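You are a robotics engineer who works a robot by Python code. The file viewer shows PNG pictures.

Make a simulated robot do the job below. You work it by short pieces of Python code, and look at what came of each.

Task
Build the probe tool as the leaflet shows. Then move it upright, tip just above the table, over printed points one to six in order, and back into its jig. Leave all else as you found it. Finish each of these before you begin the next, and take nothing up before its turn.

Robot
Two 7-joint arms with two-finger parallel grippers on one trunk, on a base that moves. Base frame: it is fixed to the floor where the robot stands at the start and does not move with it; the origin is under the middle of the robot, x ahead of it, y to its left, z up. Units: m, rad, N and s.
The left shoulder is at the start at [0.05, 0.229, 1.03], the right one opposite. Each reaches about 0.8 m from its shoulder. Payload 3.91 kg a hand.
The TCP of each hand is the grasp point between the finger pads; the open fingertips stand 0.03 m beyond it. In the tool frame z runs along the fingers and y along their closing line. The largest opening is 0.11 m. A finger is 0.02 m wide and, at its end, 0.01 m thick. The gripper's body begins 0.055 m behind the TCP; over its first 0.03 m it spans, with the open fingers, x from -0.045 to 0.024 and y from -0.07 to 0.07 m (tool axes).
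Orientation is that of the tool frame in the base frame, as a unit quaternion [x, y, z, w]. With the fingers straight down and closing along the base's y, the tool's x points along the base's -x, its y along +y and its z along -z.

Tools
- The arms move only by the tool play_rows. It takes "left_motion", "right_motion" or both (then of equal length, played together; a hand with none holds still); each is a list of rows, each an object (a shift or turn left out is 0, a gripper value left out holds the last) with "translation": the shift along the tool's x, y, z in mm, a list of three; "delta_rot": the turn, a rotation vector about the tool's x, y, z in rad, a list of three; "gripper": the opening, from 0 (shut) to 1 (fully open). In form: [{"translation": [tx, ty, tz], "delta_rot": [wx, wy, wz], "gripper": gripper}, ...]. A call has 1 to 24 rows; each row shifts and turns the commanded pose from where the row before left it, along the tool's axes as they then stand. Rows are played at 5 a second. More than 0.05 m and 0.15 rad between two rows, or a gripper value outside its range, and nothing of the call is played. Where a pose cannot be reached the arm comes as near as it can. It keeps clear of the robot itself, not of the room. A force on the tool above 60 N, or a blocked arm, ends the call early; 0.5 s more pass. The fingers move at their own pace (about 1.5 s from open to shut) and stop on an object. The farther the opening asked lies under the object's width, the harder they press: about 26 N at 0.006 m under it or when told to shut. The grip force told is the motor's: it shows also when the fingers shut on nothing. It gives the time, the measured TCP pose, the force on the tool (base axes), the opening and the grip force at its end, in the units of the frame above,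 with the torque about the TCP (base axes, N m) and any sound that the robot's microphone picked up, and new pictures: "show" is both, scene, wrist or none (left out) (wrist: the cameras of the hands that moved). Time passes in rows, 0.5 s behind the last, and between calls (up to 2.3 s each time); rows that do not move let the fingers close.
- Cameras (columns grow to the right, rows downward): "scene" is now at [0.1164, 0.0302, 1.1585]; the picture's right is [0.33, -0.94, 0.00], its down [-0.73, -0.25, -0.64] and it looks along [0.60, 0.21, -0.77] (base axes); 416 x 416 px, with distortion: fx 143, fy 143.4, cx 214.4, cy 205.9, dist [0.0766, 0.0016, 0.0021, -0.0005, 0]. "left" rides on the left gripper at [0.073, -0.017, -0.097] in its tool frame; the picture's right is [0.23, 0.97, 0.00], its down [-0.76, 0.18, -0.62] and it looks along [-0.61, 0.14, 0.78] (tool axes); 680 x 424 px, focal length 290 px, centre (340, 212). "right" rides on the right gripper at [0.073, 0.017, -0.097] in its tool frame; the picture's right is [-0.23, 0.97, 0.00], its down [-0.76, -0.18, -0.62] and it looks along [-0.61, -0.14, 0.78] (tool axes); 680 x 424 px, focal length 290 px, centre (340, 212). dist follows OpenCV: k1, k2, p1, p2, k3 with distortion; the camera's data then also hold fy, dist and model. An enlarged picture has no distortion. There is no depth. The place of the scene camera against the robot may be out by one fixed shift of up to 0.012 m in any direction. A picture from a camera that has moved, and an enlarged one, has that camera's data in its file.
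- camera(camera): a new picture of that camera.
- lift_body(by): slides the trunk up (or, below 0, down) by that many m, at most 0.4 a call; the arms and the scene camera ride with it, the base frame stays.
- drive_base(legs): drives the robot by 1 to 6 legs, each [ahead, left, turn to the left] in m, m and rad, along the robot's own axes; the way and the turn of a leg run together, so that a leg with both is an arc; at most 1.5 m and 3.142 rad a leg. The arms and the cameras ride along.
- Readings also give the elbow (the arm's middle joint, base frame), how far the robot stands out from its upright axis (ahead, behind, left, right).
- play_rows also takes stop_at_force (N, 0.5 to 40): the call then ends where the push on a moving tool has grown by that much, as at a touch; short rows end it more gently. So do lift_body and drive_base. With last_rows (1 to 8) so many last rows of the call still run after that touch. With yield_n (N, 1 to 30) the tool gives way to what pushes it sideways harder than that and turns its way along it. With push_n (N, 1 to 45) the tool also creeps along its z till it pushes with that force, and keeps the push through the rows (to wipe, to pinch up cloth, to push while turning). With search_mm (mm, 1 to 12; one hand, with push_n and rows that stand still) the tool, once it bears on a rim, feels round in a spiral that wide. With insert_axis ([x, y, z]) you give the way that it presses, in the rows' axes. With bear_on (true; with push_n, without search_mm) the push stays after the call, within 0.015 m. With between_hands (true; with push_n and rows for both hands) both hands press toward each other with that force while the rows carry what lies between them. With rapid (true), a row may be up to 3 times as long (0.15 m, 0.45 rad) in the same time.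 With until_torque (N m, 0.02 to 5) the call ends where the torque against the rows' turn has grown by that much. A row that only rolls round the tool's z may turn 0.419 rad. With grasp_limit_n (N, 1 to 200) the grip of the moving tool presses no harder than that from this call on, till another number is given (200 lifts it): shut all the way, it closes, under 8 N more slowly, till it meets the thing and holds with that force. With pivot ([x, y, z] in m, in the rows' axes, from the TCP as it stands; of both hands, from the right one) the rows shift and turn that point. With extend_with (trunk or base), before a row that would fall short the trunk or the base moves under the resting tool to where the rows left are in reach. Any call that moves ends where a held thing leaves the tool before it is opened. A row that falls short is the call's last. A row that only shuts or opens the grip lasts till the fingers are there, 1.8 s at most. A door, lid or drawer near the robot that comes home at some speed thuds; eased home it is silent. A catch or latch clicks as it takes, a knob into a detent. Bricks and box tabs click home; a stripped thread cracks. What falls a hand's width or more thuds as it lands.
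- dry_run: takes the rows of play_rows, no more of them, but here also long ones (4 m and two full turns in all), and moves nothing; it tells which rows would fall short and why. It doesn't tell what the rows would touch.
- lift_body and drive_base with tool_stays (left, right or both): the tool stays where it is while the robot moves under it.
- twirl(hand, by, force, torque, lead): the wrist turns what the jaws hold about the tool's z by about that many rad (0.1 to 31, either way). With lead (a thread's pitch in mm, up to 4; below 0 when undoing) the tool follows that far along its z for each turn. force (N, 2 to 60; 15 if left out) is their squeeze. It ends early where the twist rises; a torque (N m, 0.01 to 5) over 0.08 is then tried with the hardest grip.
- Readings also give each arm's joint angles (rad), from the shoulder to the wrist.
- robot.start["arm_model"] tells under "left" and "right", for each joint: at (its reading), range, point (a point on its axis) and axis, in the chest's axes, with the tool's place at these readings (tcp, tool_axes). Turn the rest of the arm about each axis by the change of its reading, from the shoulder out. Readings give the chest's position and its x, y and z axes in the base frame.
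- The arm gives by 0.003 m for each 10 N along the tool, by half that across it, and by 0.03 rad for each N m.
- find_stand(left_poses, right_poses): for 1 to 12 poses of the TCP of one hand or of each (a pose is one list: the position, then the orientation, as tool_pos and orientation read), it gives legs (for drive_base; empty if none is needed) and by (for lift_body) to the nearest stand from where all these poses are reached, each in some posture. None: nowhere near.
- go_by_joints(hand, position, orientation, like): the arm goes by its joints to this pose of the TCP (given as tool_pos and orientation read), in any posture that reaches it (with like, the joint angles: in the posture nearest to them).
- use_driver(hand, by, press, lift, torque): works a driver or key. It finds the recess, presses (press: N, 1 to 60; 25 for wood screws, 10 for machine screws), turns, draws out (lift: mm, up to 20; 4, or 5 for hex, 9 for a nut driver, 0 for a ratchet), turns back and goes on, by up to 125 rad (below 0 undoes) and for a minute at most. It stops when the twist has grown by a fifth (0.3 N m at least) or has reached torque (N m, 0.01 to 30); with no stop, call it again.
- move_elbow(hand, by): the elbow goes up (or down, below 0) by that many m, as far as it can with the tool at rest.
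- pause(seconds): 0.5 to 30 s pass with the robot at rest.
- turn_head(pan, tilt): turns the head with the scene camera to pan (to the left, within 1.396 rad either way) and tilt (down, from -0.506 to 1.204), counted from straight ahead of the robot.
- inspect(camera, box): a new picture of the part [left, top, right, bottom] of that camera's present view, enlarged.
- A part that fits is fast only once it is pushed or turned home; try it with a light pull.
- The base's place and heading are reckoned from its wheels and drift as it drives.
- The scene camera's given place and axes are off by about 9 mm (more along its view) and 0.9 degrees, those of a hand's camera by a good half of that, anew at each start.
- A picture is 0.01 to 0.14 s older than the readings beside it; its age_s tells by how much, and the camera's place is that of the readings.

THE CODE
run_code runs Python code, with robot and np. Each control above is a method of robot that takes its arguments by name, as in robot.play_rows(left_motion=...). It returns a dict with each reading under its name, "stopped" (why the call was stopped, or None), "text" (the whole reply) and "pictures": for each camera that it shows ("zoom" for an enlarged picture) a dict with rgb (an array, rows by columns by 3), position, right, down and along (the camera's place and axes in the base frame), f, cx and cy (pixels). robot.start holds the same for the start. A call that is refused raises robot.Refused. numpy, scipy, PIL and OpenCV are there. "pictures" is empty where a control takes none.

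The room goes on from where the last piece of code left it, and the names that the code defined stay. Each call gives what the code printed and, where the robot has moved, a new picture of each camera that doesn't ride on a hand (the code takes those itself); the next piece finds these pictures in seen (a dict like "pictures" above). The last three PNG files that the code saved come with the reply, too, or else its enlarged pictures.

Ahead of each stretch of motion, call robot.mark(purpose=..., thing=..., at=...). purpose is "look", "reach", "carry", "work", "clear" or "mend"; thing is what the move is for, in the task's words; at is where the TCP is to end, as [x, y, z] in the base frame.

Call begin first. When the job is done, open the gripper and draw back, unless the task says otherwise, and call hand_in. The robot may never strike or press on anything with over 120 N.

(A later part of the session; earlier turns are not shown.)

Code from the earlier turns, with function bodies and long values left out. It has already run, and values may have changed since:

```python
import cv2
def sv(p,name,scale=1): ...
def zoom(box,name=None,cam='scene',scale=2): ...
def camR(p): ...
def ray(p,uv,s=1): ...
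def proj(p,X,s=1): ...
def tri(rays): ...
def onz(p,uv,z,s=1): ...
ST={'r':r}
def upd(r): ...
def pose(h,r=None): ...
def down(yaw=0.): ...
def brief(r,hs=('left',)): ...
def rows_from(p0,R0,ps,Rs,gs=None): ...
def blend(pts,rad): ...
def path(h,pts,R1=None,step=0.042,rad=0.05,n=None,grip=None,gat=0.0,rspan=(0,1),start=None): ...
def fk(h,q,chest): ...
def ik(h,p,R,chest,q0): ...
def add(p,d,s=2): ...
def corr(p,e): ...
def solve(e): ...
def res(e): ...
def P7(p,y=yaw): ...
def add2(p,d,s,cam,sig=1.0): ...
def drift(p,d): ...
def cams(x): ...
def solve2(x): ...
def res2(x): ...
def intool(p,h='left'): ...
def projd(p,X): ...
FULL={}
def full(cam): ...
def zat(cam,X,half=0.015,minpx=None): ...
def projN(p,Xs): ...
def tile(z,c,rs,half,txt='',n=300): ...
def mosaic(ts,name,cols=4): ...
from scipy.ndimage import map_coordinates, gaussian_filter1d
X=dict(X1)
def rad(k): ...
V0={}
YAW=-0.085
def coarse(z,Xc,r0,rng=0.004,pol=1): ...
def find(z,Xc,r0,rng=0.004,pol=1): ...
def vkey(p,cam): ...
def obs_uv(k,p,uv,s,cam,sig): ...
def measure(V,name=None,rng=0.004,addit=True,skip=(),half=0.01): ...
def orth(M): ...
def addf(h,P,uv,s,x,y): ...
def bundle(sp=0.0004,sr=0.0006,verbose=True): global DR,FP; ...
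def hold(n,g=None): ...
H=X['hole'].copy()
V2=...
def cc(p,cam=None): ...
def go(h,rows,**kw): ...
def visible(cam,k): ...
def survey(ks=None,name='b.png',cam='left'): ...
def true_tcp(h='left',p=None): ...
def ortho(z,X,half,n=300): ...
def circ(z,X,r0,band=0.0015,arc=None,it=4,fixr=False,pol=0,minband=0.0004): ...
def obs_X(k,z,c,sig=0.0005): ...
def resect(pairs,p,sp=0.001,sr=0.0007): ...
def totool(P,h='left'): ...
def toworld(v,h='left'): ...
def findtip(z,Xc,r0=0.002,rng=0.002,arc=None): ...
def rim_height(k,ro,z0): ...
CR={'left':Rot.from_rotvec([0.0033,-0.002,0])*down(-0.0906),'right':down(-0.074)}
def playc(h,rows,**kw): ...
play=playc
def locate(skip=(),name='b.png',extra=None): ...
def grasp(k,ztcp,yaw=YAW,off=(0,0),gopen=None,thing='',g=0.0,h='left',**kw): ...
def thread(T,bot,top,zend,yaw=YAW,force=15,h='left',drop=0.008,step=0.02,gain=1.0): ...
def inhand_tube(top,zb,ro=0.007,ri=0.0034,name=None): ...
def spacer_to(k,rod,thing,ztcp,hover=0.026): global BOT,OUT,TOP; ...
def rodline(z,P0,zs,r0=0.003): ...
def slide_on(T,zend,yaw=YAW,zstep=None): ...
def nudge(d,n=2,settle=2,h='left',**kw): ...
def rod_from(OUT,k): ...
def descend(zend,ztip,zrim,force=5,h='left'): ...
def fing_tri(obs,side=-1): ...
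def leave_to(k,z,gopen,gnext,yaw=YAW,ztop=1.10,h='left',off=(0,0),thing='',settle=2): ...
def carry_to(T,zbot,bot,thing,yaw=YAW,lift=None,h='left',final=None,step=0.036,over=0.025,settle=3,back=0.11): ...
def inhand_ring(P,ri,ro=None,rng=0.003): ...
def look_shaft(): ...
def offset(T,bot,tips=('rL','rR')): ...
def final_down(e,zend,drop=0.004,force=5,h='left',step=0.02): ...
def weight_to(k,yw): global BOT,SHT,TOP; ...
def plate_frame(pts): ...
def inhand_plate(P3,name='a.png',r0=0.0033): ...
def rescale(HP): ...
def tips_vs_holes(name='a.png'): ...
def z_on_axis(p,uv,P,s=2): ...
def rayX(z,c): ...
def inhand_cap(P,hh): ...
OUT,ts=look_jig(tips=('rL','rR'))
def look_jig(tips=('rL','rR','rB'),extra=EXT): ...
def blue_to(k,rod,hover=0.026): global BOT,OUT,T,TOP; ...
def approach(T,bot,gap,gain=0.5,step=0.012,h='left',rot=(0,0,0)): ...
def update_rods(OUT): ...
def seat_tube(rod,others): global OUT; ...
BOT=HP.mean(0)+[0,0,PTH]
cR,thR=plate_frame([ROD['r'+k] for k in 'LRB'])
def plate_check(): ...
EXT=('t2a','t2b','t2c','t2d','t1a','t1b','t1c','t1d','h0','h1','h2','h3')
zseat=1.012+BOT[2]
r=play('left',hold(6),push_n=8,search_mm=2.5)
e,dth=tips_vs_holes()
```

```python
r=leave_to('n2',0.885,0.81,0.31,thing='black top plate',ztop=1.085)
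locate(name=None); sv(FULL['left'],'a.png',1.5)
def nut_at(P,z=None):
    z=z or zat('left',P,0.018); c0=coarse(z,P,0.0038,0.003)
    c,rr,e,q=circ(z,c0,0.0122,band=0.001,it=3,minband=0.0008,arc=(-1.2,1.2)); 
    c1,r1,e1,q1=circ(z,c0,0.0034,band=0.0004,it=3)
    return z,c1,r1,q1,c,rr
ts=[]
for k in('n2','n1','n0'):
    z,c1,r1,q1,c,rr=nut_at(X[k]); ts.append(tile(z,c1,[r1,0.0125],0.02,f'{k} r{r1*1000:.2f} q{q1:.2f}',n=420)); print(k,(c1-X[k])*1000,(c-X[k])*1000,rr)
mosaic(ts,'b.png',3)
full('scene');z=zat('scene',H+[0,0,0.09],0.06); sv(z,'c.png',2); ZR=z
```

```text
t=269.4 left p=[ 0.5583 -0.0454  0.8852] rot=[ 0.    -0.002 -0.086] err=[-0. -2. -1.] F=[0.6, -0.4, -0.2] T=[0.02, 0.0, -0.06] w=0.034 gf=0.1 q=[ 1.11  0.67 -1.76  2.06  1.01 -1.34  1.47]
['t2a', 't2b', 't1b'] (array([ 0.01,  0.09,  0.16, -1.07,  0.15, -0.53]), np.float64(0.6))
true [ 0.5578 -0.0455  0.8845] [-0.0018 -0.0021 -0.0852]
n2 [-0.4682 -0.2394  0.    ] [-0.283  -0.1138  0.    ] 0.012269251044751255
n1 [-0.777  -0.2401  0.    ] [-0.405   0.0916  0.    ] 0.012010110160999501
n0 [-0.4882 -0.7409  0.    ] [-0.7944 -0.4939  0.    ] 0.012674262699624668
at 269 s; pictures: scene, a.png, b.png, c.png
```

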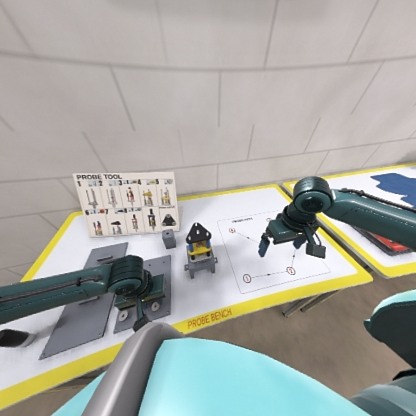

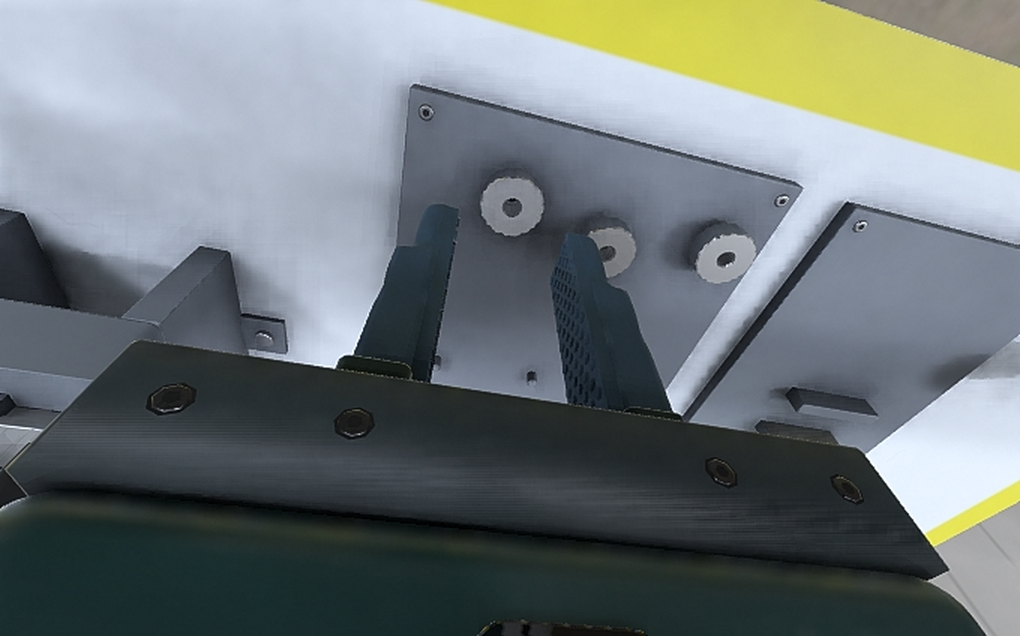

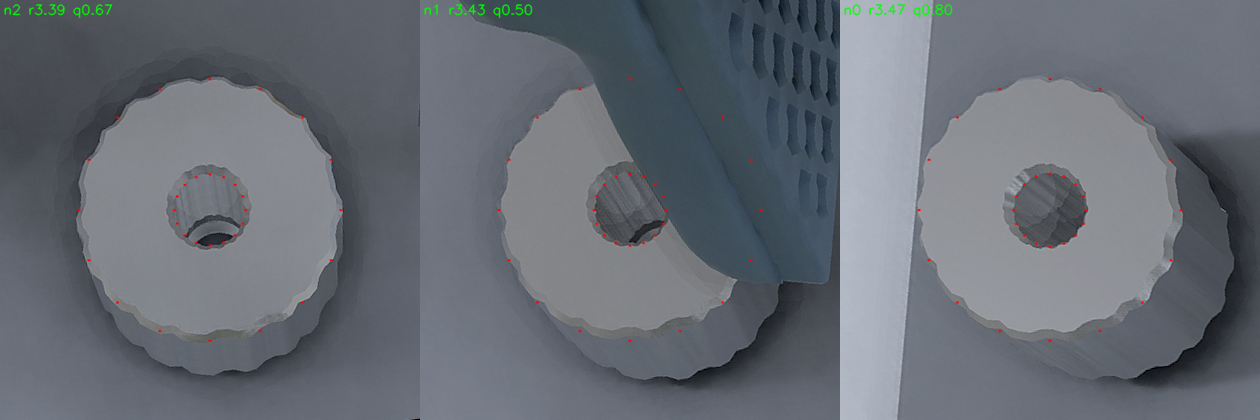

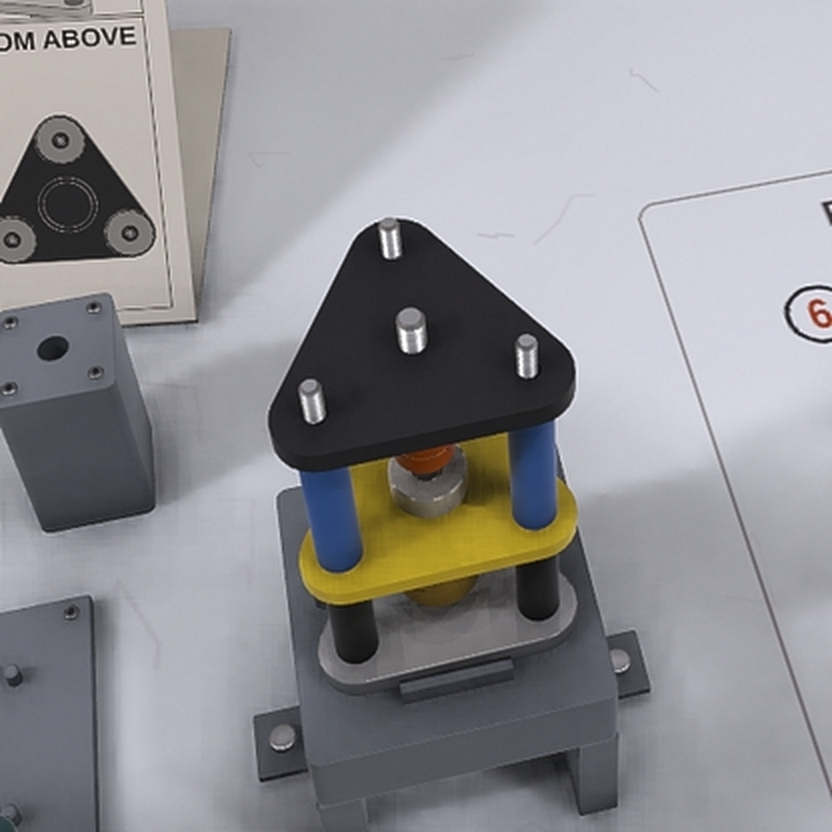

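```python
def nut_top(z,P,rng=0.003):
    c0=coarse(z,P,0.0039,rng); c,rr,e,q=circ(z,c0,0.0039,band=0.00035,it=2,pol=1,minband=0.00035); return c,rr,q
ts=[];NT={}
for k in('n2','n1','n0'):
    P=X[k]+[0,0,0.0005]; rs=[]
    for z in [V0[k]]+([V2[k]] if k in V2 else [])+([zat('left',P,0.012)] if k!='n1' else []):
        c,rr,q=nut_top(z,P); rs.append(rayX(z,c)); ts.append(tile(z,c,[rr],0.007,f'{k} r{rr*1000:.2f} q{q:.2f}',n=180))
    NT[k],e_=tri(rs); print(k,NT[k],e_)
mosaic(ts,'a.png',7)
print('rim',rim_height('n2',0.0125,0.812))
```

```text
n2 [ 0.5593 -0.0434  0.8205] [0.1804480681237169, 0.18044806812381511]
n1 [ 0.5738 -0.0002  0.8219] [0.14176969831764466, 0.14176969831794828]
n0 [0.5692 0.0519 0.8214] [0.21328298565133566, 0.2244470499590942, 0.2798248089272752]
n2 rim z 0.8112567855216463 lateral [-0.0064  0.0345] 0.5714285714285714
rim 0.8112567855216463
at 269 s; pictures: a.png
```

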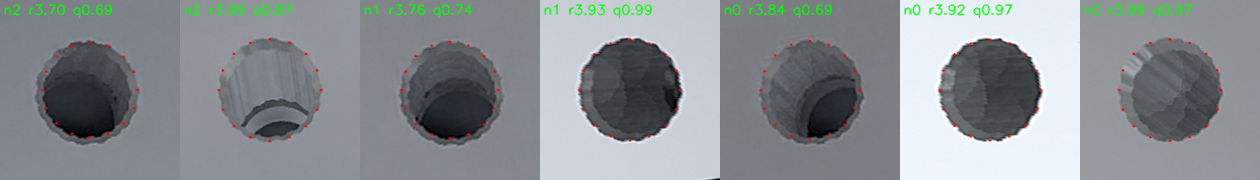

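```python
for k in NT: NT[k][2]=0.8215
c,rr,q=nut_top(zat('left',NT['n2'],0.012),NT['n2']); NT['n2']=c; print(c,q)
for k in NT: X[k]=NT[k].copy()
def nut_inhand(P,name=None):
    z=zat('left',P,0.018); c,rr,q=nut_top(z,P,0.002); a=totool(c); print('nut in hand',(a*1000).round(2),round(rr*1000,2),round(q,2)); return a,[tile(z,c,[rr,0.0125],0.016,f'r{rr*1000:.2f} q{q:.2f}',n=260)]
def pick_nut(k):
    st=(true_tcp()[0],CR['left']); t=np.array([X[k][0],X[k][1],0.8455]); t[:2]=st[0][:2]+(t[:2]-st[0][:2])*0.7
    robot.mark(purpose='reach',thing='thumb nut',at=t.round(4).tolist())
    r=play('left',path('left',[t+[0,0,0.024],t],down(YAW),step=0.012,rad=0.012,start=st,rspan=(0,0.6)))
    locate(name=None); a,ts=nut_inhand(X[k]); e=true_tcp()[1].apply([a[0],a[1],0]); dz=0.8455-true_tcp()[0][2]
    d=np.array([e[0]*0.6,e[1]*0.6,dz if abs(dz)>0.0008 else 0]) if (abs(a[0])>0.0005 or abs(a[1])>0.001 or abs(dz)>0.0012) else None
    p0=pose('left')[0]; r=play('left',(path('left',[p0+d],CR['left'],n=2,start=(p0,CR['left'])) if d is not None else [])+hold(1,0.0))
    locate(name=None); a,t2=nut_inhand(X[k]); mosaic(ts+t2,'a.png'); return a
TOP=pick_nut('n2'); sv(FULL['left'],'b.png',1.5)
```

```text
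[ 0.5587 -0.0433  0.8215] 0.8333333333333334
t=271.1 left p=[ 0.561  -0.0415  0.8448] rot=[ 0.    -0.002 -0.086] err=[-0. -2. -1.] F=[-0.3, -0.5, 0.3] T=[-0.02, 0.0, -0.06] w=0.034 gf=0.0 q=[ 1.04  0.65 -1.78  1.96  0.95 -1.27  1.44]
['t2a', 't2b', 't1b'] (array([-0.02,  0.03,  0.41, -0.32,  0.25, -0.69]), np.float64(0.8))
true [ 0.5606 -0.0428  0.8445] [-0.0014  0.0002 -0.0856]
nut in hand [ 1.92 -0.74 22.97] 3.99 0.97
t=272.1 left p=[ 0.5595 -0.0427  0.8468] rot=[ 0.    -0.002 -0.086] err=[-0. -2. -1.] F=[0.6, -0.2, -0.5] T=[0.0, 0.02, 0.02] w=0.0243 gf=25.9 q=[ 1.04  0.65 -1.78  1.96  0.95 -1.27  1.44]
['t2a', 't2b', 't1b'] (array([ 0.06, -0.03, -0.3 ,  0.45, -0.95, -0.82]), np.float64(0.7))
true [ 0.5591 -0.0435  0.8454] [-0.0019 -0.002  -0.0844]
nut in hand [ 0.58 -0.1  23.9 ] 3.99 0.94
at 272 s; pictures: scene, a.png, b.png
```

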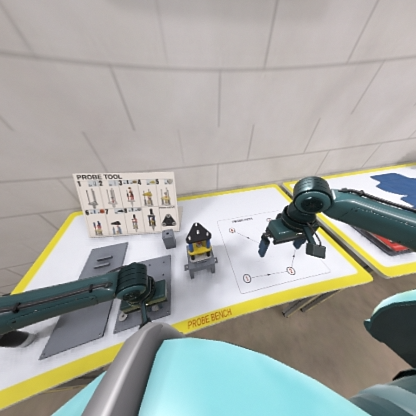

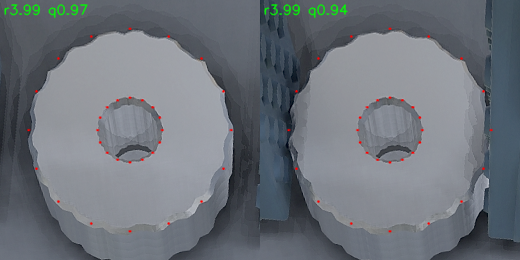

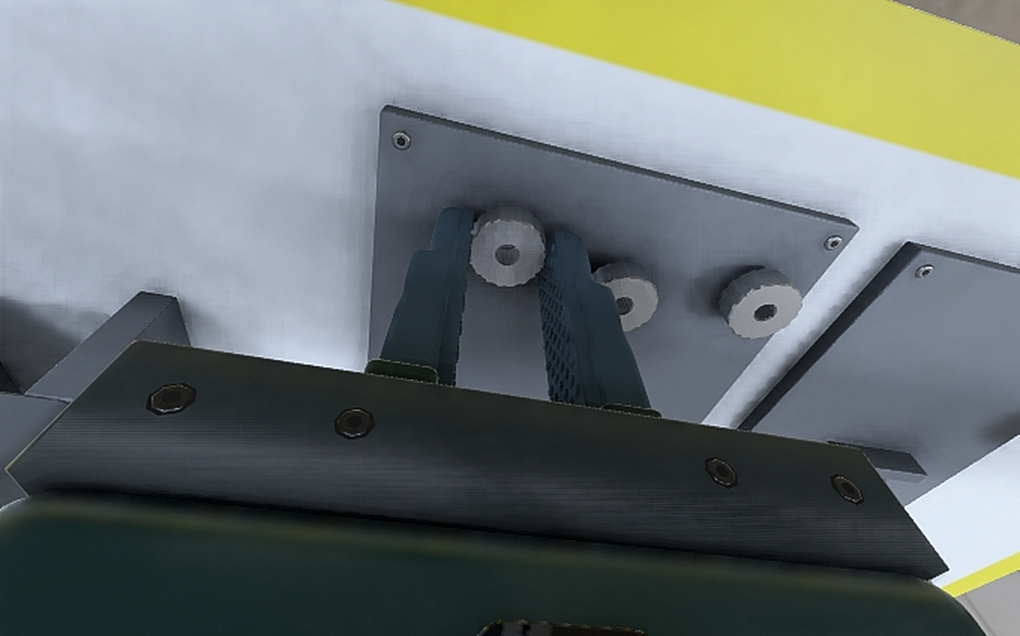

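```python
def nut_to(rod,others):
    global BOT,OUT,TOP
    BOT=TOP+[0,0,0.0148]
    r=carry_to(X[rod],X[rod][2]+0.028,BOT,'thumb nut',final=1.069,settle=1,lift=0.99,back=0.13,over=0.02)
    OUT,ts=look_jig(tips=(rod,)+others,extra=EXT); a,t2=nut_inhand(toworld(TOP)); mosaic(ts+t2,'a.png',5)
    assert np.linalg.norm(a-TOP)<0.001
    T=OUT[rod][0] if OUT[rod][1]>0.8 else rod_from(OUT,rod); ref={k:OUT[k][0] for k in others if k in OUT and OUT[k][1]>0.75}; print('nut - rod',((toworld(BOT)-T)*1000).round(2))
    r=approach(T,BOT,0.003,gain=0.5,step=0.008)
    OUT,ts=look_jig(tips=others,extra=EXT); sh=[OUT[k][0]-ref[k] for k in ref if k in OUT and OUT[k][1]>0.75]
    T2=T+(np.mean(sh,0) if sh else 0); X[rod]=T2; e=toworld(BOT)-T2; print('offset',(e*1000).round(2)); assert np.linalg.norm(e[:2])<0.0025
    r=final_down(e*0.5,T[2]+BOT[2]-0.009,drop=0.001,force=3,step=0.003)
    look_jig(tips=others,extra=EXT); a,t2=nut_inhand(toworld(TOP)); print('nut bottom - tip',((toworld(BOT)-T2)*1000).round(2)); sv(FULL['left'],'b.png',1.5); return r
r=nut_to('rB',('rL','rR'))
full('scene');z=zat('scene',X['rB'],0.03); sv(z,'c.png',2)
```

```text
t=275.5 left p=[ 0.6919 -0.228   1.1011] rot=[ 0.    -0.002 -0.086] err=[-0. -2. -1.] F=[0.4, 0.2, -0.1] T=[-0.01, -0.03, 0.0] w=0.0243 gf=26.2 q=[ 1.55  0.06 -1.45  1.35  1.52 -1.68  1.27]
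resect ['t2c', 't2d', 't1c', 'h0', 'h1', 'h2', 'h3'] (array([-0.33, -0.1 , -0.04,  1.32, -1.55,  0.  ]), np.float64(0.6))
rB 0.73 seen - model [-0.33  0.05  0.  ]
rL 1.0 seen - model [-0.29 -0.47  0.  ]
rR 1.0 seen - model [ 0.15 -0.14  0.  ]
true [ 0.6912 -0.2288  1.1012] [-0.0005 -0.0013 -0.0846]
nut in hand [ 0.56 -0.09 23.9 ] 3.99 0.93
scale 0.9938 turn 0.0071
nut - rod [ 1.5  -0.4  28.93]
correction [ -0.75   0.2  -25.93]
t=277.1 left p=[ 0.6898 -0.2274  1.0744] rot=[ 0.     0.    -0.086] err=[-0. -0. -1.] F=[-0.1, 0.5, -0.3] T=[-0.01, 0.0, 0.01] w=0.0243 gf=25.4 q=[ 1.51  0.06 -1.48  1.36  1.49 -1.64  1.28]
resect ['t2c', 't2d', 't1c', 'h0', 'h1', 'h3'] (array([ 0.12, -0.04,  0.17,  0.2 ,  0.89,  0.12]), np.float64(0.6))
rL 0.98 seen - model [-0.39 -0.14  0.  ]
rR 0.97 seen - model [-0.01 -0.11  0.  ]
true [ 0.6895 -0.229   1.0752] [-0.0017 -0.     -0.085 ]
offset [-0.15 -0.82  2.94]
t=279.1 left p=[ 0.689  -0.2276  1.0632] rot=[ 0.    -0.002 -0.086] err=[-0. -2. -1.] F=[-0.9, -0.4, 0.2] T=[0.0, -0.01, -0.02] w=0.0243 gf=25.6 q=[ 1.49  0.07 -1.49  1.37  1.47 -1.63  1.28]
resect ['t2c', 't2d', 't1c', 'h0', 'h1', 'h3'] (array([ 0.06, -0.14,  0.18,  0.72,  0.51,  0.37]), np.float64(0.6))
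rL 0.97 seen - model [-0.25 -0.17  0.  ]
rR 0.99 seen - model [0.11 0.   0.  ]
true [ 0.6888 -0.228   1.0644] [-0.0012  0.0001 -0.0859]
nut in hand [ 0.57 -0.11 23.9 ] 3.98 0.92
nut bottom - tip [-0.83  0.2  -7.91]
at 279 s; pictures: scene, a.png, b.png, c.png
```

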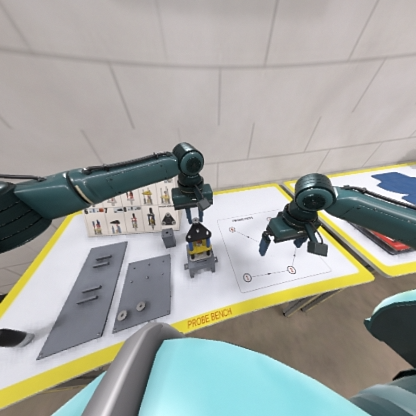

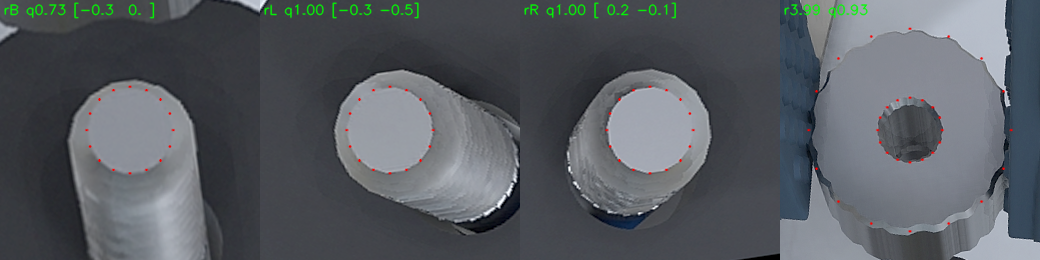

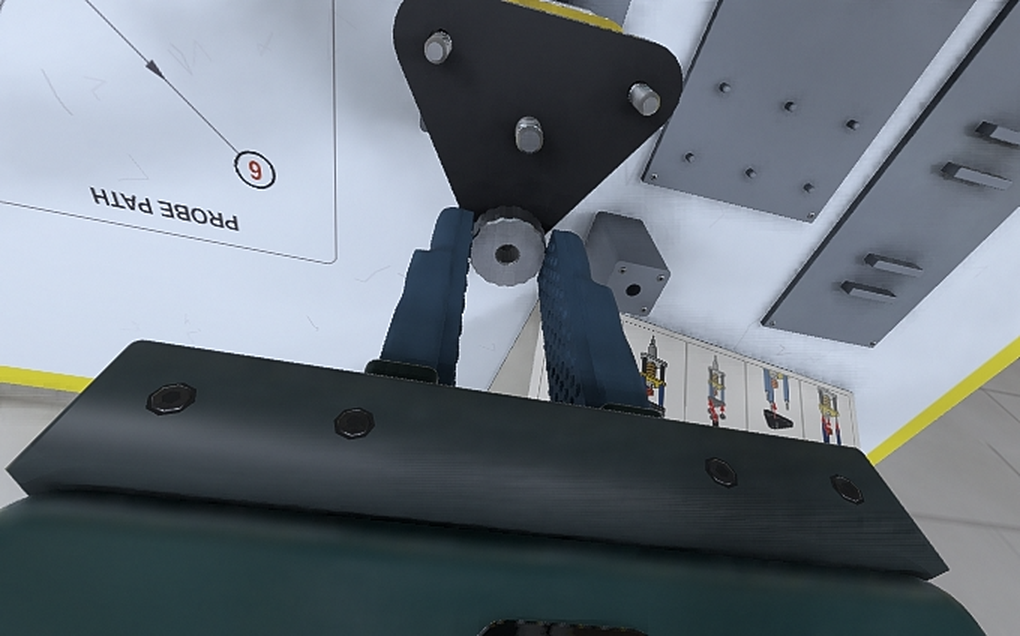

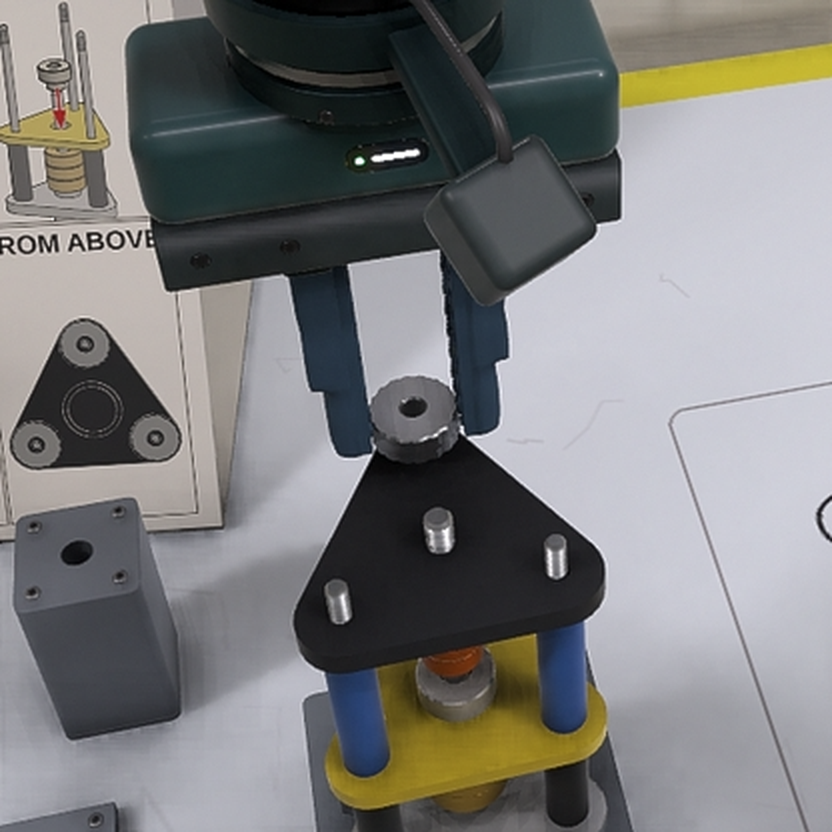

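```python
p0=pose('left')[0]
r=play('left',path('left',[p0+[0.0002,0,-0.007]],CR['left'],step=0.0015,start=(p0,CR['left'])),stop_at_force=3)
look_jig(tips=('rL','rR'),extra=EXT); a,t2=nut_inhand(toworld(TOP)); print('nut bottom - tip',((toworld(BOT)-X['rB'])*1000).round(2),'nut top',toworld(TOP)); mosaic(t2,'a.png')
```

```text
t=280.6 left p=[ 0.6901 -0.2273  1.063 ] rot=[ 0.002 -0.002 -0.084] err=[ 2. -2.  1.] F=[-0.4, -0.7, -1.0] T=[-0.01, -0.02, 0.0] w=0.0243 gf=25.6 q=[ 1.48  0.07 -1.49  1.36  1.47 -1.63  1.28]
  stopped in row 5 (left hand): the force on the tool changed by as much as was asked; the commanded pose now lies on the row's line, as far along as the tool got
resect ['t2c', 't2d', 't1c', 'h0', 'h1', 'h3'] (array([ 0.09, -0.09,  0.05,  0.42, -0.66,  0.01]), np.float64(0.7))
rL 0.94 seen - model [0.12 0.04 0.  ]
rR 0.98 seen - model [0.63 0.03 0.  ]
true [ 0.6896 -0.2281  1.0626] [-0.002  -0.0012 -0.085 ]
nut in hand [ 0.61 -0.11 23.9 ] 3.98 0.92
nut bottom - tip [ 0.02  0.08 -9.69] nut top [ 0.689  -0.2282  1.0387]
at 281 s; pictures: scene, a.png
```

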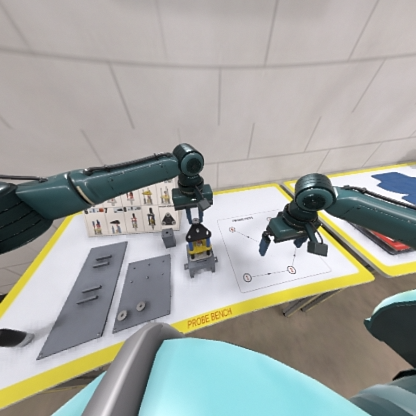

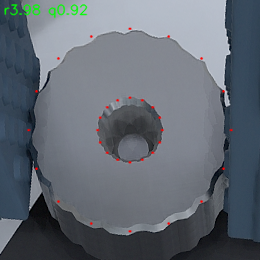

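```python
def show(r,h='left'):
    upd(r); p,R=pose(h); ex=[l for l in r['text'].split('\n') if not l.startswith(('time','left_','right_','trunk travel','robot x','stands out','chest ','head pan'))]
    print(f"t={r['time']} {h} p={p} rot={(R*down().inv()).as_rotvec()} F={r[h+'_force']} T={r[h+'_wrist_torque']} w={r[h+'_grip_width']} gf={r[h+'_gripper_force']} q={np.round(r[h+'_joint angles'],2)}",*ex,sep='\n  '); return r
robot.mark(purpose='work',thing='thumb nut',at=[0.689,-0.228,1.059])
r=show(robot.twirl(hand='left',by=12.6,lead=1.0))
full('left'); sv(FULL['left'],'b.png',1.5)
full('scene');z=zat('scene',X['rB'],0.03); sv(z,'c.png',2)
```

```text
t=318.1 left p=[ 0.6892 -0.2287  1.0607] rot=[ 0.003  -0.      3.0235] F=[0.5, 0.1, -0.4] T=[0.01, 0.03, -0.01] w=0.0387 gf=0.1 q=[ 1.3   0.03 -1.24  1.36  1.23 -1.81 -1.94]
  fingers rolled: 12.601
  strokes: 5
at 318 s; pictures: scene, b.png, c.png
```

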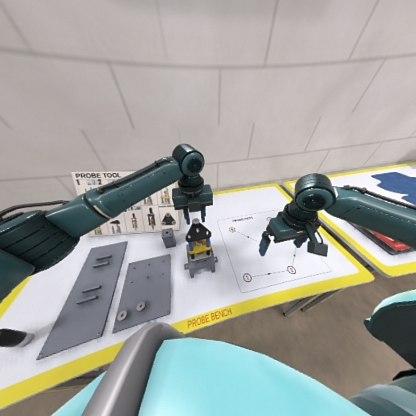

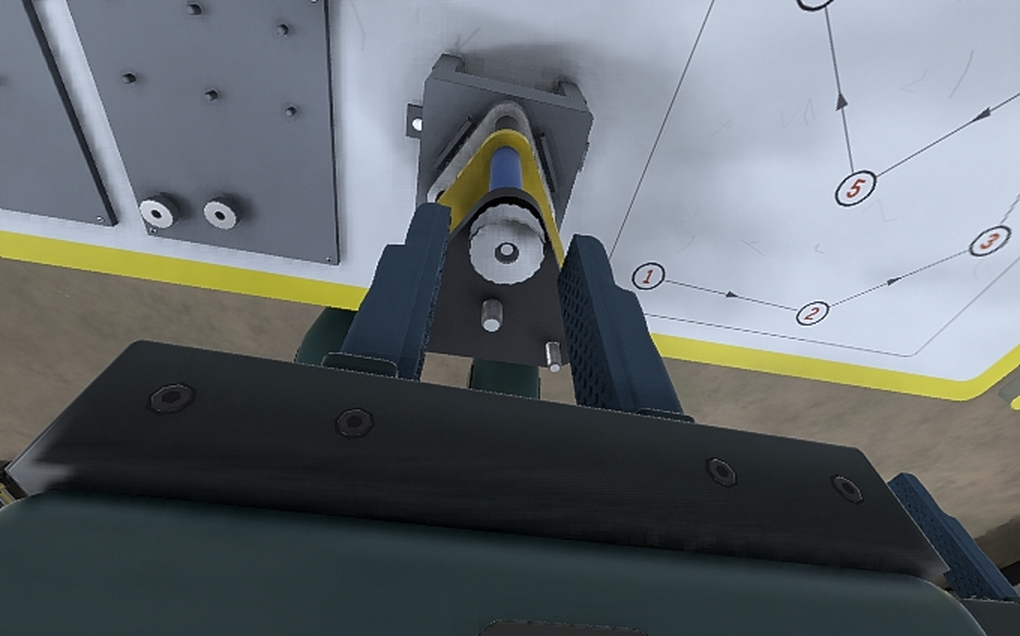

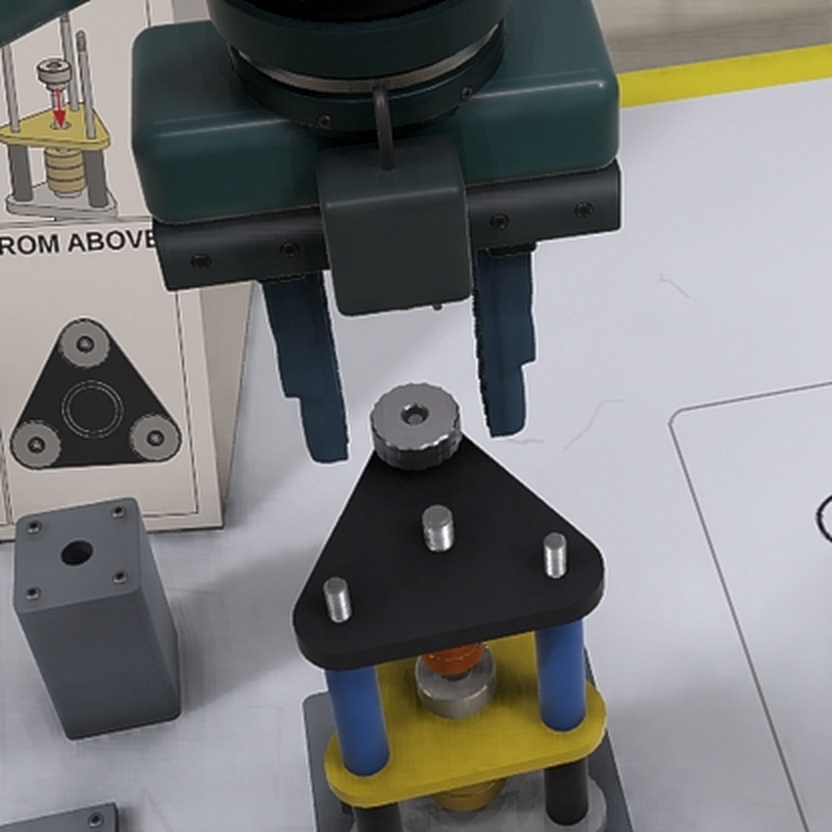

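```python
def nut_depth(rod,name='a.png'):
    z=zat('left',X[rod],0.018); ct,rt,e,qt=findtip(z,X[rod],0.002,rng=0.002); P=ct+[0,0,0.002]
    c,rr,q=nut_top(z,P,0.003); o=cc(z)['position']; d=c-o; s=np.dot(ct[:2]-o[:2],d[:2])/np.dot(d[:2],d[:2]); N=o+d*s
    print('tip',ct,round(qt,2),'nut top above tip (mm)',round((N[2]-ct[2])*1000,2),'side',((N-ct)[:2]*1000).round(2),round(q,2),'in hand',(totool(N)*1000).round(2))
    mosaic([tile(z,ct,[rt],0.006,n=300),tile(z,c,[rr],0.006,n=300),tile(z,c,[0.0125],0.02,n=300)],name); return N
look_jig(tips=('rR',),extra=EXT); N=nut_depth('rB')
print('stud top',z_on_axis(z,(437,514),cR),'tips',z_on_axis(z,(335,584),X['rL']),z_on_axis(z,(554,540),X['rR']),'nut',z_on_axis(z,(413,413),X['rB']))
```

```text
resect ['t2a', 't2b', 't1b'] (array([ 0.24, -0.03, -0.11,  0.44,  0.81,  0.49]), np.float64(0.3))
true [ 0.6902 -0.2284  1.0625] [ 0.0022 -0.0042  3.0239]
tip [ 0.6898 -0.2282  1.0336] 1.0 nut top above tip (mm) 2.44 side [-0.    0.03] 1.0 in hand [-0.34 -0.1  26.47]
stud top [ 0.6549 -0.2262  1.0328] tips [ 0.6403 -0.1953  1.0333] [ 0.636  -0.2539  1.0333] nut [ 0.6891 -0.2278  1.0368]
at 318 s; pictures: a.png
```

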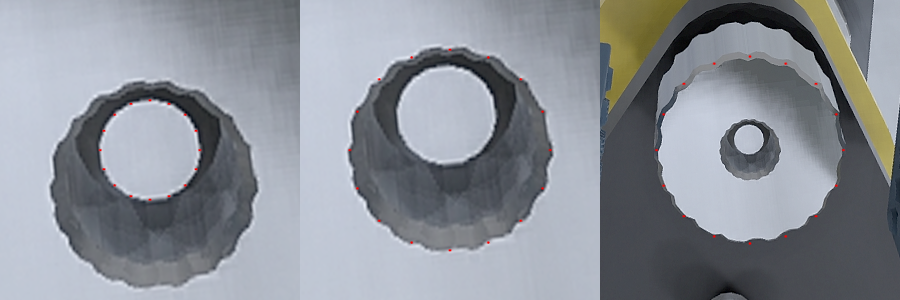

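```python
def roll_rows(a,dz=0.,vmax=0.41,g=None):
    n=max(3,int(np.ceil((abs(a)-0.28)/vmax))+2)
    while True:
        w=np.minimum(1,np.minimum(np.arange(1,n+1),np.arange(n,0,-1))/2.9); s=w/w.sum()*a
        if np.abs(s).max()<=vmax and (dz==0 or abs(s[0])<=0.148): break
        n+=1
    rows=[{'delta_rot':[0,0,float(x)]} for x in s]
    if dz: rows[0]['translation']=[0,0,dz*500]; rows[-1]['translation']=[0,0,dz*500]
    if g is not None: rows[0]['gripper']=g
    return rows
def j7(h='left'): return ST['r'][h+'_joint angles'][6]
def regrip(gopen,dz=0.,opened=False,h='left',jhi=2.55,lim=15):
    rows=([] if opened else hold(1,gopen))+roll_rows(-(jhi-j7(h)),dz=dz,g=gopen if opened else None)+hold(1,0.0)
    return play(h,rows,grasp_limit_n=lim)
def stroke(h='left',jlo=-2.55,tq=0.12,vmax=0.36):
    j0=j7(h); r=play(h,roll_rows(j0-jlo,vmax=vmax),until_torque=tq); print('  turned',round(j0-j7(h),2)); return r
CR['left']=pose('left')[1]
print(robot.dry_run(left_motion=roll_rows(-(2.55-j7())))['text'])
r=regrip(0.28,opened=True)
r=stroke()
```

```text
every row is in reach
t=321.8 left p=[ 0.6892 -0.2287  1.0602] rot=[0.0021 0.0064 1.2326] err=[-2.  4. -2.] F=[1.2, 0.3, 0.1] T=[-0.02, 0.0, 0.04] w=0.0246 gf=14.8 q=[ 1.31  0.03 -1.25  1.35  1.25 -1.81  2.55]
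t=326.0 left p=[ 0.6908 -0.2283  1.061 ] rot=[ 0.0103 -0.0026  2.4203] err=[5. 5. 3.] F=[-0.5, -0.1, -2.7] T=[0.01, -0.05, -0.06] w=0.0239 gf=14.1 q=[ 1.48  0.06 -1.49  1.35  1.47 -1.62 -2.51]
  turned 5.06
at 326 s; pictures: scene
```

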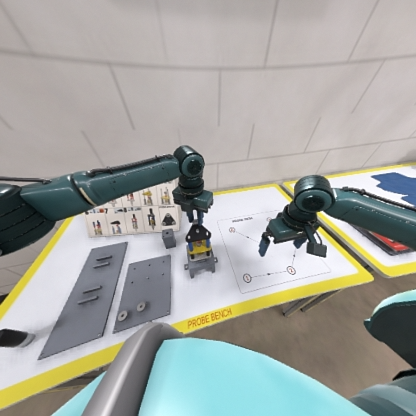

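```python
look_jig(tips=(),extra=EXT); N=nut_depth('rB')
r=regrip(0.275,dz=0.001); r=stroke()
look_jig(tips=(),extra=EXT); N=nut_depth('rB','b.png')
```

```text
resect ['t2c', 't2d', 'h0', 'h1', 'h3'] (array([ 0.48,  0.08, -0.08, -0.29,  0.54,  0.85]), np.float64(0.7))
true [ 0.6903 -0.229   1.0614] [ 0.0087 -0.0016  2.4177]
tip [ 0.6899 -0.2287  1.0336] 1.0 nut top above tip (mm) 1.74 side [0.01 0.02] 0.84 in hand [-0.35  0.03 26.08]
t=331.2 left p=[ 0.69   -0.228   1.0613] rot=[0.     0.0043 1.201 ] err=[-2.  1.  5.] F=[0.1, -0.1, 1.7] T=[0.03, 0.07, -0.01] w=0.0244 gf=14.7 q=[ 1.3   0.03 -1.25  1.35  1.23 -1.81  2.52]
t=335.0 left p=[ 0.6896 -0.2278  1.0608] rot=[ 0.0026 -0.0052  2.4159] err=[ 4. -2.  1.] F=[0.1, 0.9, 0.5] T=[-0.03, -0.02, 0.09] w=0.0244 gf=15.0 q=[ 1.47  0.06 -1.48  1.35  1.46 -1.63 -2.51]
  turned 5.02
resect ['t2c', 't2d', 'h0', 'h1', 'h3'] (array([ 0.03,  0.13,  0.49,  0.51, -0.7 ,  1.51]), np.float64(1.5))
true [ 0.6896 -0.2283  1.0607] [ 0.0044 -0.0064  2.4169]
tip [ 0.6898 -0.2284  1.0336] 1.0 nut top above tip (mm) 0.93 side [-0.   -0.01] 0.82 in hand [ 0.37  0.   26.23]
at 335 s; pictures: scene, a.png, b.png
```

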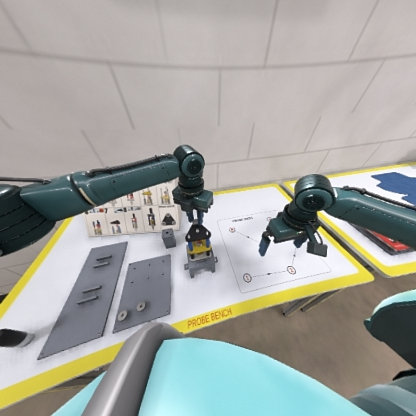

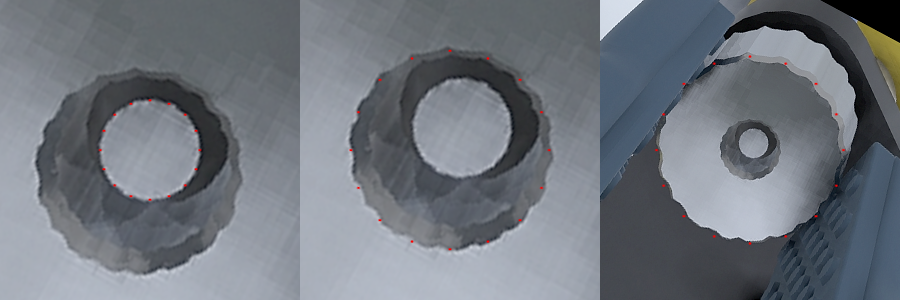

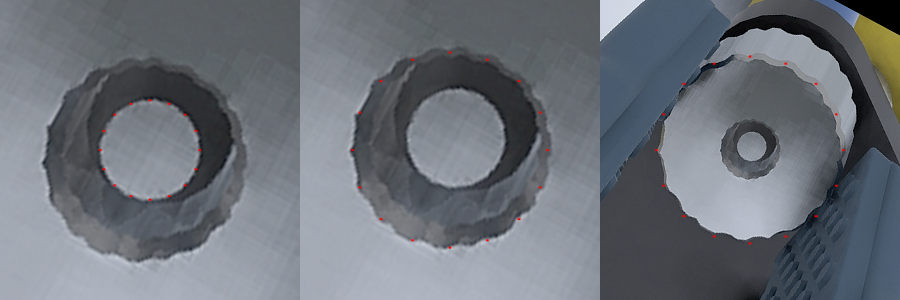

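```python
r=regrip(0.275,dz=0.001); r=stroke(vmax=0.28)
look_jig(tips=(),extra=EXT); N=nut_depth('rB','b.png'); sv(FULL['left'],'a.png',1.5)
```

```text
t=339.6 left p=[ 0.69   -0.2278  1.0609] rot=[0.0042 0.0064 1.1865] err=[-0.  5. -3.] F=[-0.2, -0.4, -0.2] T=[-0.02, -0.01, 0.0] w=0.025 gf=15.3 q=[ 1.32  0.03 -1.27  1.35  1.26 -1.79  2.51]
t=344.3 left p=[ 0.6903 -0.2275  1.06  ] rot=[-0.0047  0.0023 -1.879 ] err=[  0.   2. 300.] F=[0.1, 0.7, 0.6] T=[0.0, 0.0, -0.05] w=0.0244 gf=13.6 q=[ 1.44  0.06 -1.43  1.35  1.43 -1.67 -0.53]
  stopped in row 13 (left hand): the torque grew by the amount asked; the commanded pose is now the measured one
  turned 3.04
resect [] None
true [ 0.6901 -0.2279  1.06  ] [-0.0053  0.0063 -1.8795]
tip [ 0.6897 -0.2285  1.0336] 1.0 nut top above tip (mm) 0.36 side [-0.  0.] 1.0 in hand [-0.73 -0.02 26.1 ]
at 344 s; pictures: scene, b.png, a.png
```

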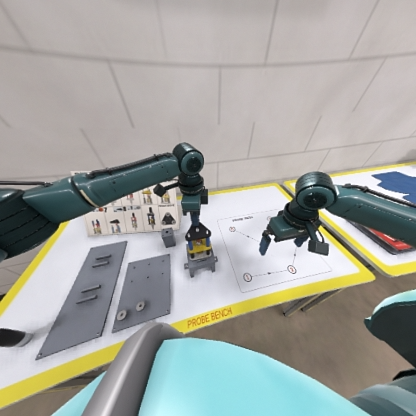

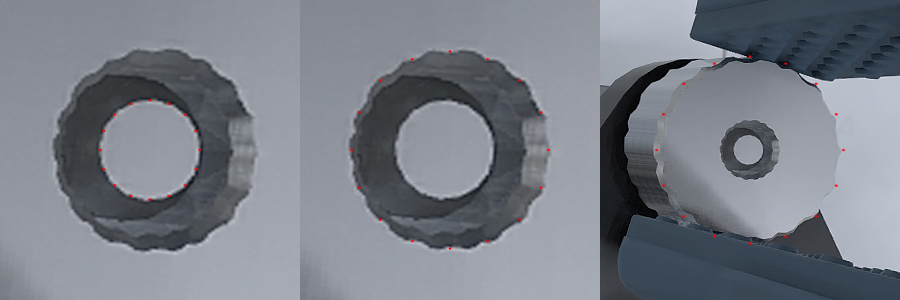

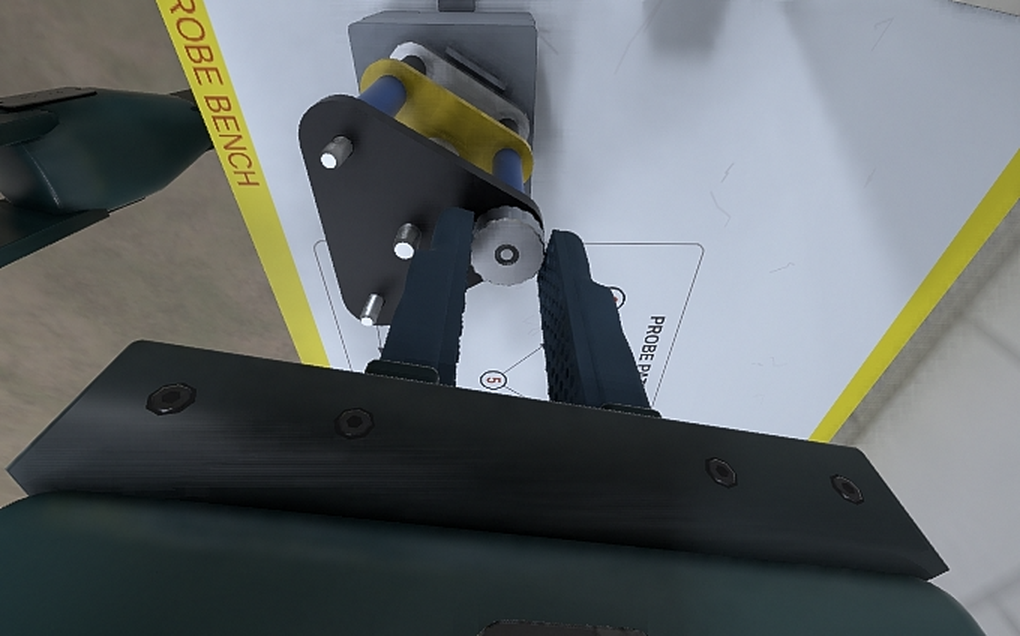

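```python
def snug(tq=0.3,h='left',lim=30,n=14,da=0.06):
    CR[h]=pose(h)[1]; j0=j7(h)
    r=play(h,hold(1,0.0)+[{'delta_rot':[0,0,da]} for _ in range(n)],until_torque=tq,grasp_limit_n=lim); print('  turned',round(j0-j7(h),2))
    if r['stopped'] and 'measured one' in r['stopped']: CR[h]=pose(h)[1]
    return r
r=snug(); full('left'); N=nut_depth('rB','b.png')
```

```text
t=348.5 left p=[ 0.6906 -0.2282  1.0604] rot=[-0.0083  0.0028 -2.7123] err=[1. 2. 7.] F=[-0.3, -1.3, 1.1] T=[0.02, 0.01, 0.22] w=0.024 gf=25.8 q=[ 1.46  0.06 -1.46  1.35  1.44 -1.65 -1.36]
  turned 0.83
tip [ 0.6893 -0.2283  1.0336] 1.0 nut top above tip (mm) 0.27 side [ 0. -0.] 1.0 in hand [-1.38  0.1  27.02]
at 348 s; pictures: scene, b.png
```

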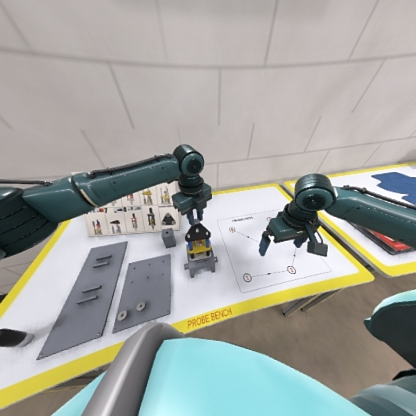

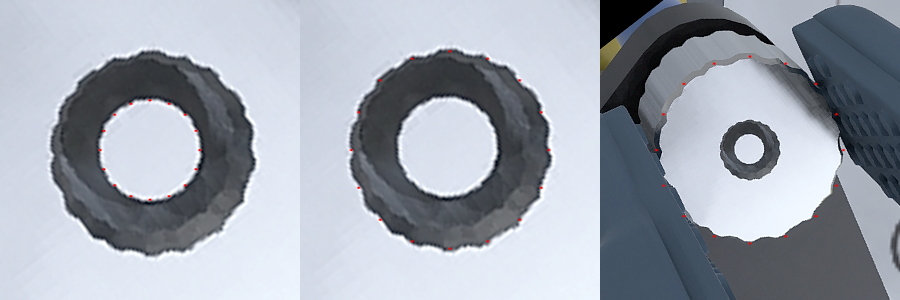

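```python
def flute_phase(rod):
    z=zat('left',X[rod],0.018); ct,rt,e,qt=findtip(z,X[rod],0.002,rng=0.002); c,rr,q=nut_top(z,ct+[0,0,0.0003],0.002)
    return z,c
z0,c0=flute_phase('rB')
r=play('left',[{'delta_rot':[0,0,0.05]} for _ in range(8)],until_torque=0.13); 
if r['stopped'] and 'measured one' in r['stopped']: CR['left']=pose('left')[1]
full('left'); N=nut_depth('rB','b.png'); z1,c1=flute_phase('rB')
mosaic([tile(z0,c0,[],0.015,n=500),tile(z1,c1,[],0.015,n=500)],'a.png')
```

```text
t=351.2 left p=[ 0.6905 -0.2287  1.0603] rot=[-0.0093 -0.0031 -3.1096] err=[-1.  2.  9.] F=[-0.5, 0.1, 0.0] T=[0.03, -0.01, 0.2] w=0.0243 gf=24.9 q=[ 1.46  0.06 -1.46  1.35  1.44 -1.64 -1.76]
tip [ 0.6902 -0.2294  1.0336] 1.0 nut top above tip (mm) 0.24 side [ 0.   -0.01] 1.0 in hand [-0.67 -0.07 25.64]
at 351 s; pictures: scene, b.png, a.png
```

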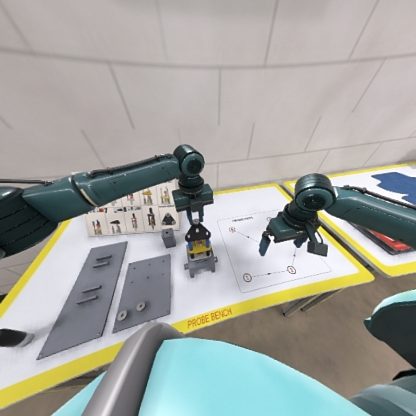

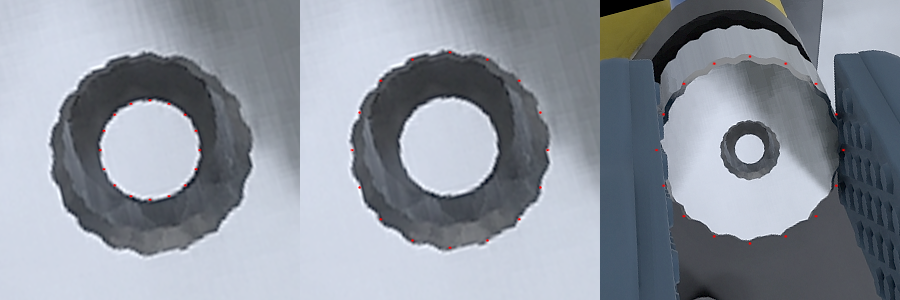

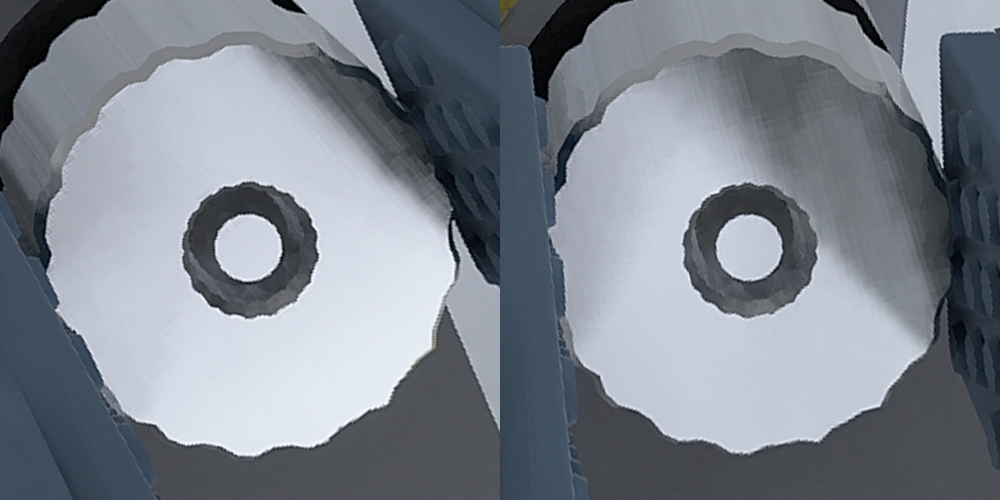

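```python
def phase(z,c,arc=None):
    p=cc(z); im=cv2.GaussianBlur(z['rgb'].astype(np.float32).mean(2),(0,0),0.8); o=p['position']; a=np.arctan2(c[1]-o[1],c[0]-o[0])
    th=np.linspace(a-0.87,a+0.87,200); t=np.linspace(0.0112,0.0132,81); dv=np.stack([np.cos(th),np.sin(th),0*th],1)
    uv=projN(p,c+dv[:,None,:]*t[None,:,None]); pr=map_coordinates(im,[uv[...,1],uv[...,0]],order=1,mode='nearest')
    rr=t[np.abs(gaussian_filter1d(pr,1.5,axis=1,order=1)).argmax(1)]; rr=rr-np.polyval(np.polyfit(th-a,rr,2),th-a)
    f=np.mean(rr*np.exp(18j*th)); return round(np.angle(f)/18,3),round(abs(f)*2000,2)
r=play('left',[{'delta_rot':[0,0,0.044]} for _ in range(4)],until_torque=0.15)
if r['stopped'] and 'measured one' in r['stopped']: CR['left']=pose('left')[1]
full('left'); N=nut_depth('rB','b.png'); z2,c2=flute_phase('rB'); print(phase(z0,c0),phase(z1,c1),phase(z2,c2))
mosaic([tile(z1,c1,[],0.015,n=500),tile(z2,c2,[],0.015,n=500)],'a.png')
```

```text
t=352.2 left p=[ 0.6903 -0.2287  1.0603] rot=[0.006  0.003  2.9974] err=[-1. -0.  9.] F=[1.3, -3.5, 0.7] T=[-0.06, -0.03, 0.29] w=0.0243 gf=25.6 q=[ 1.46  0.06 -1.46  1.35  1.44 -1.64 -1.93]
tip [ 0.6886 -0.2291  1.0336] 1.0 nut top above tip (mm) 0.22 side [-0.    0.01] 0.94 in hand [-1.22  0.08 26.71]
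(np.float64(0.012), np.float64(0.19)) (np.float64(-0.019), np.float64(0.19)) (np.float64(0.168), np.float64(0.19))
at 352 s; pictures: scene, b.png, a.png
```

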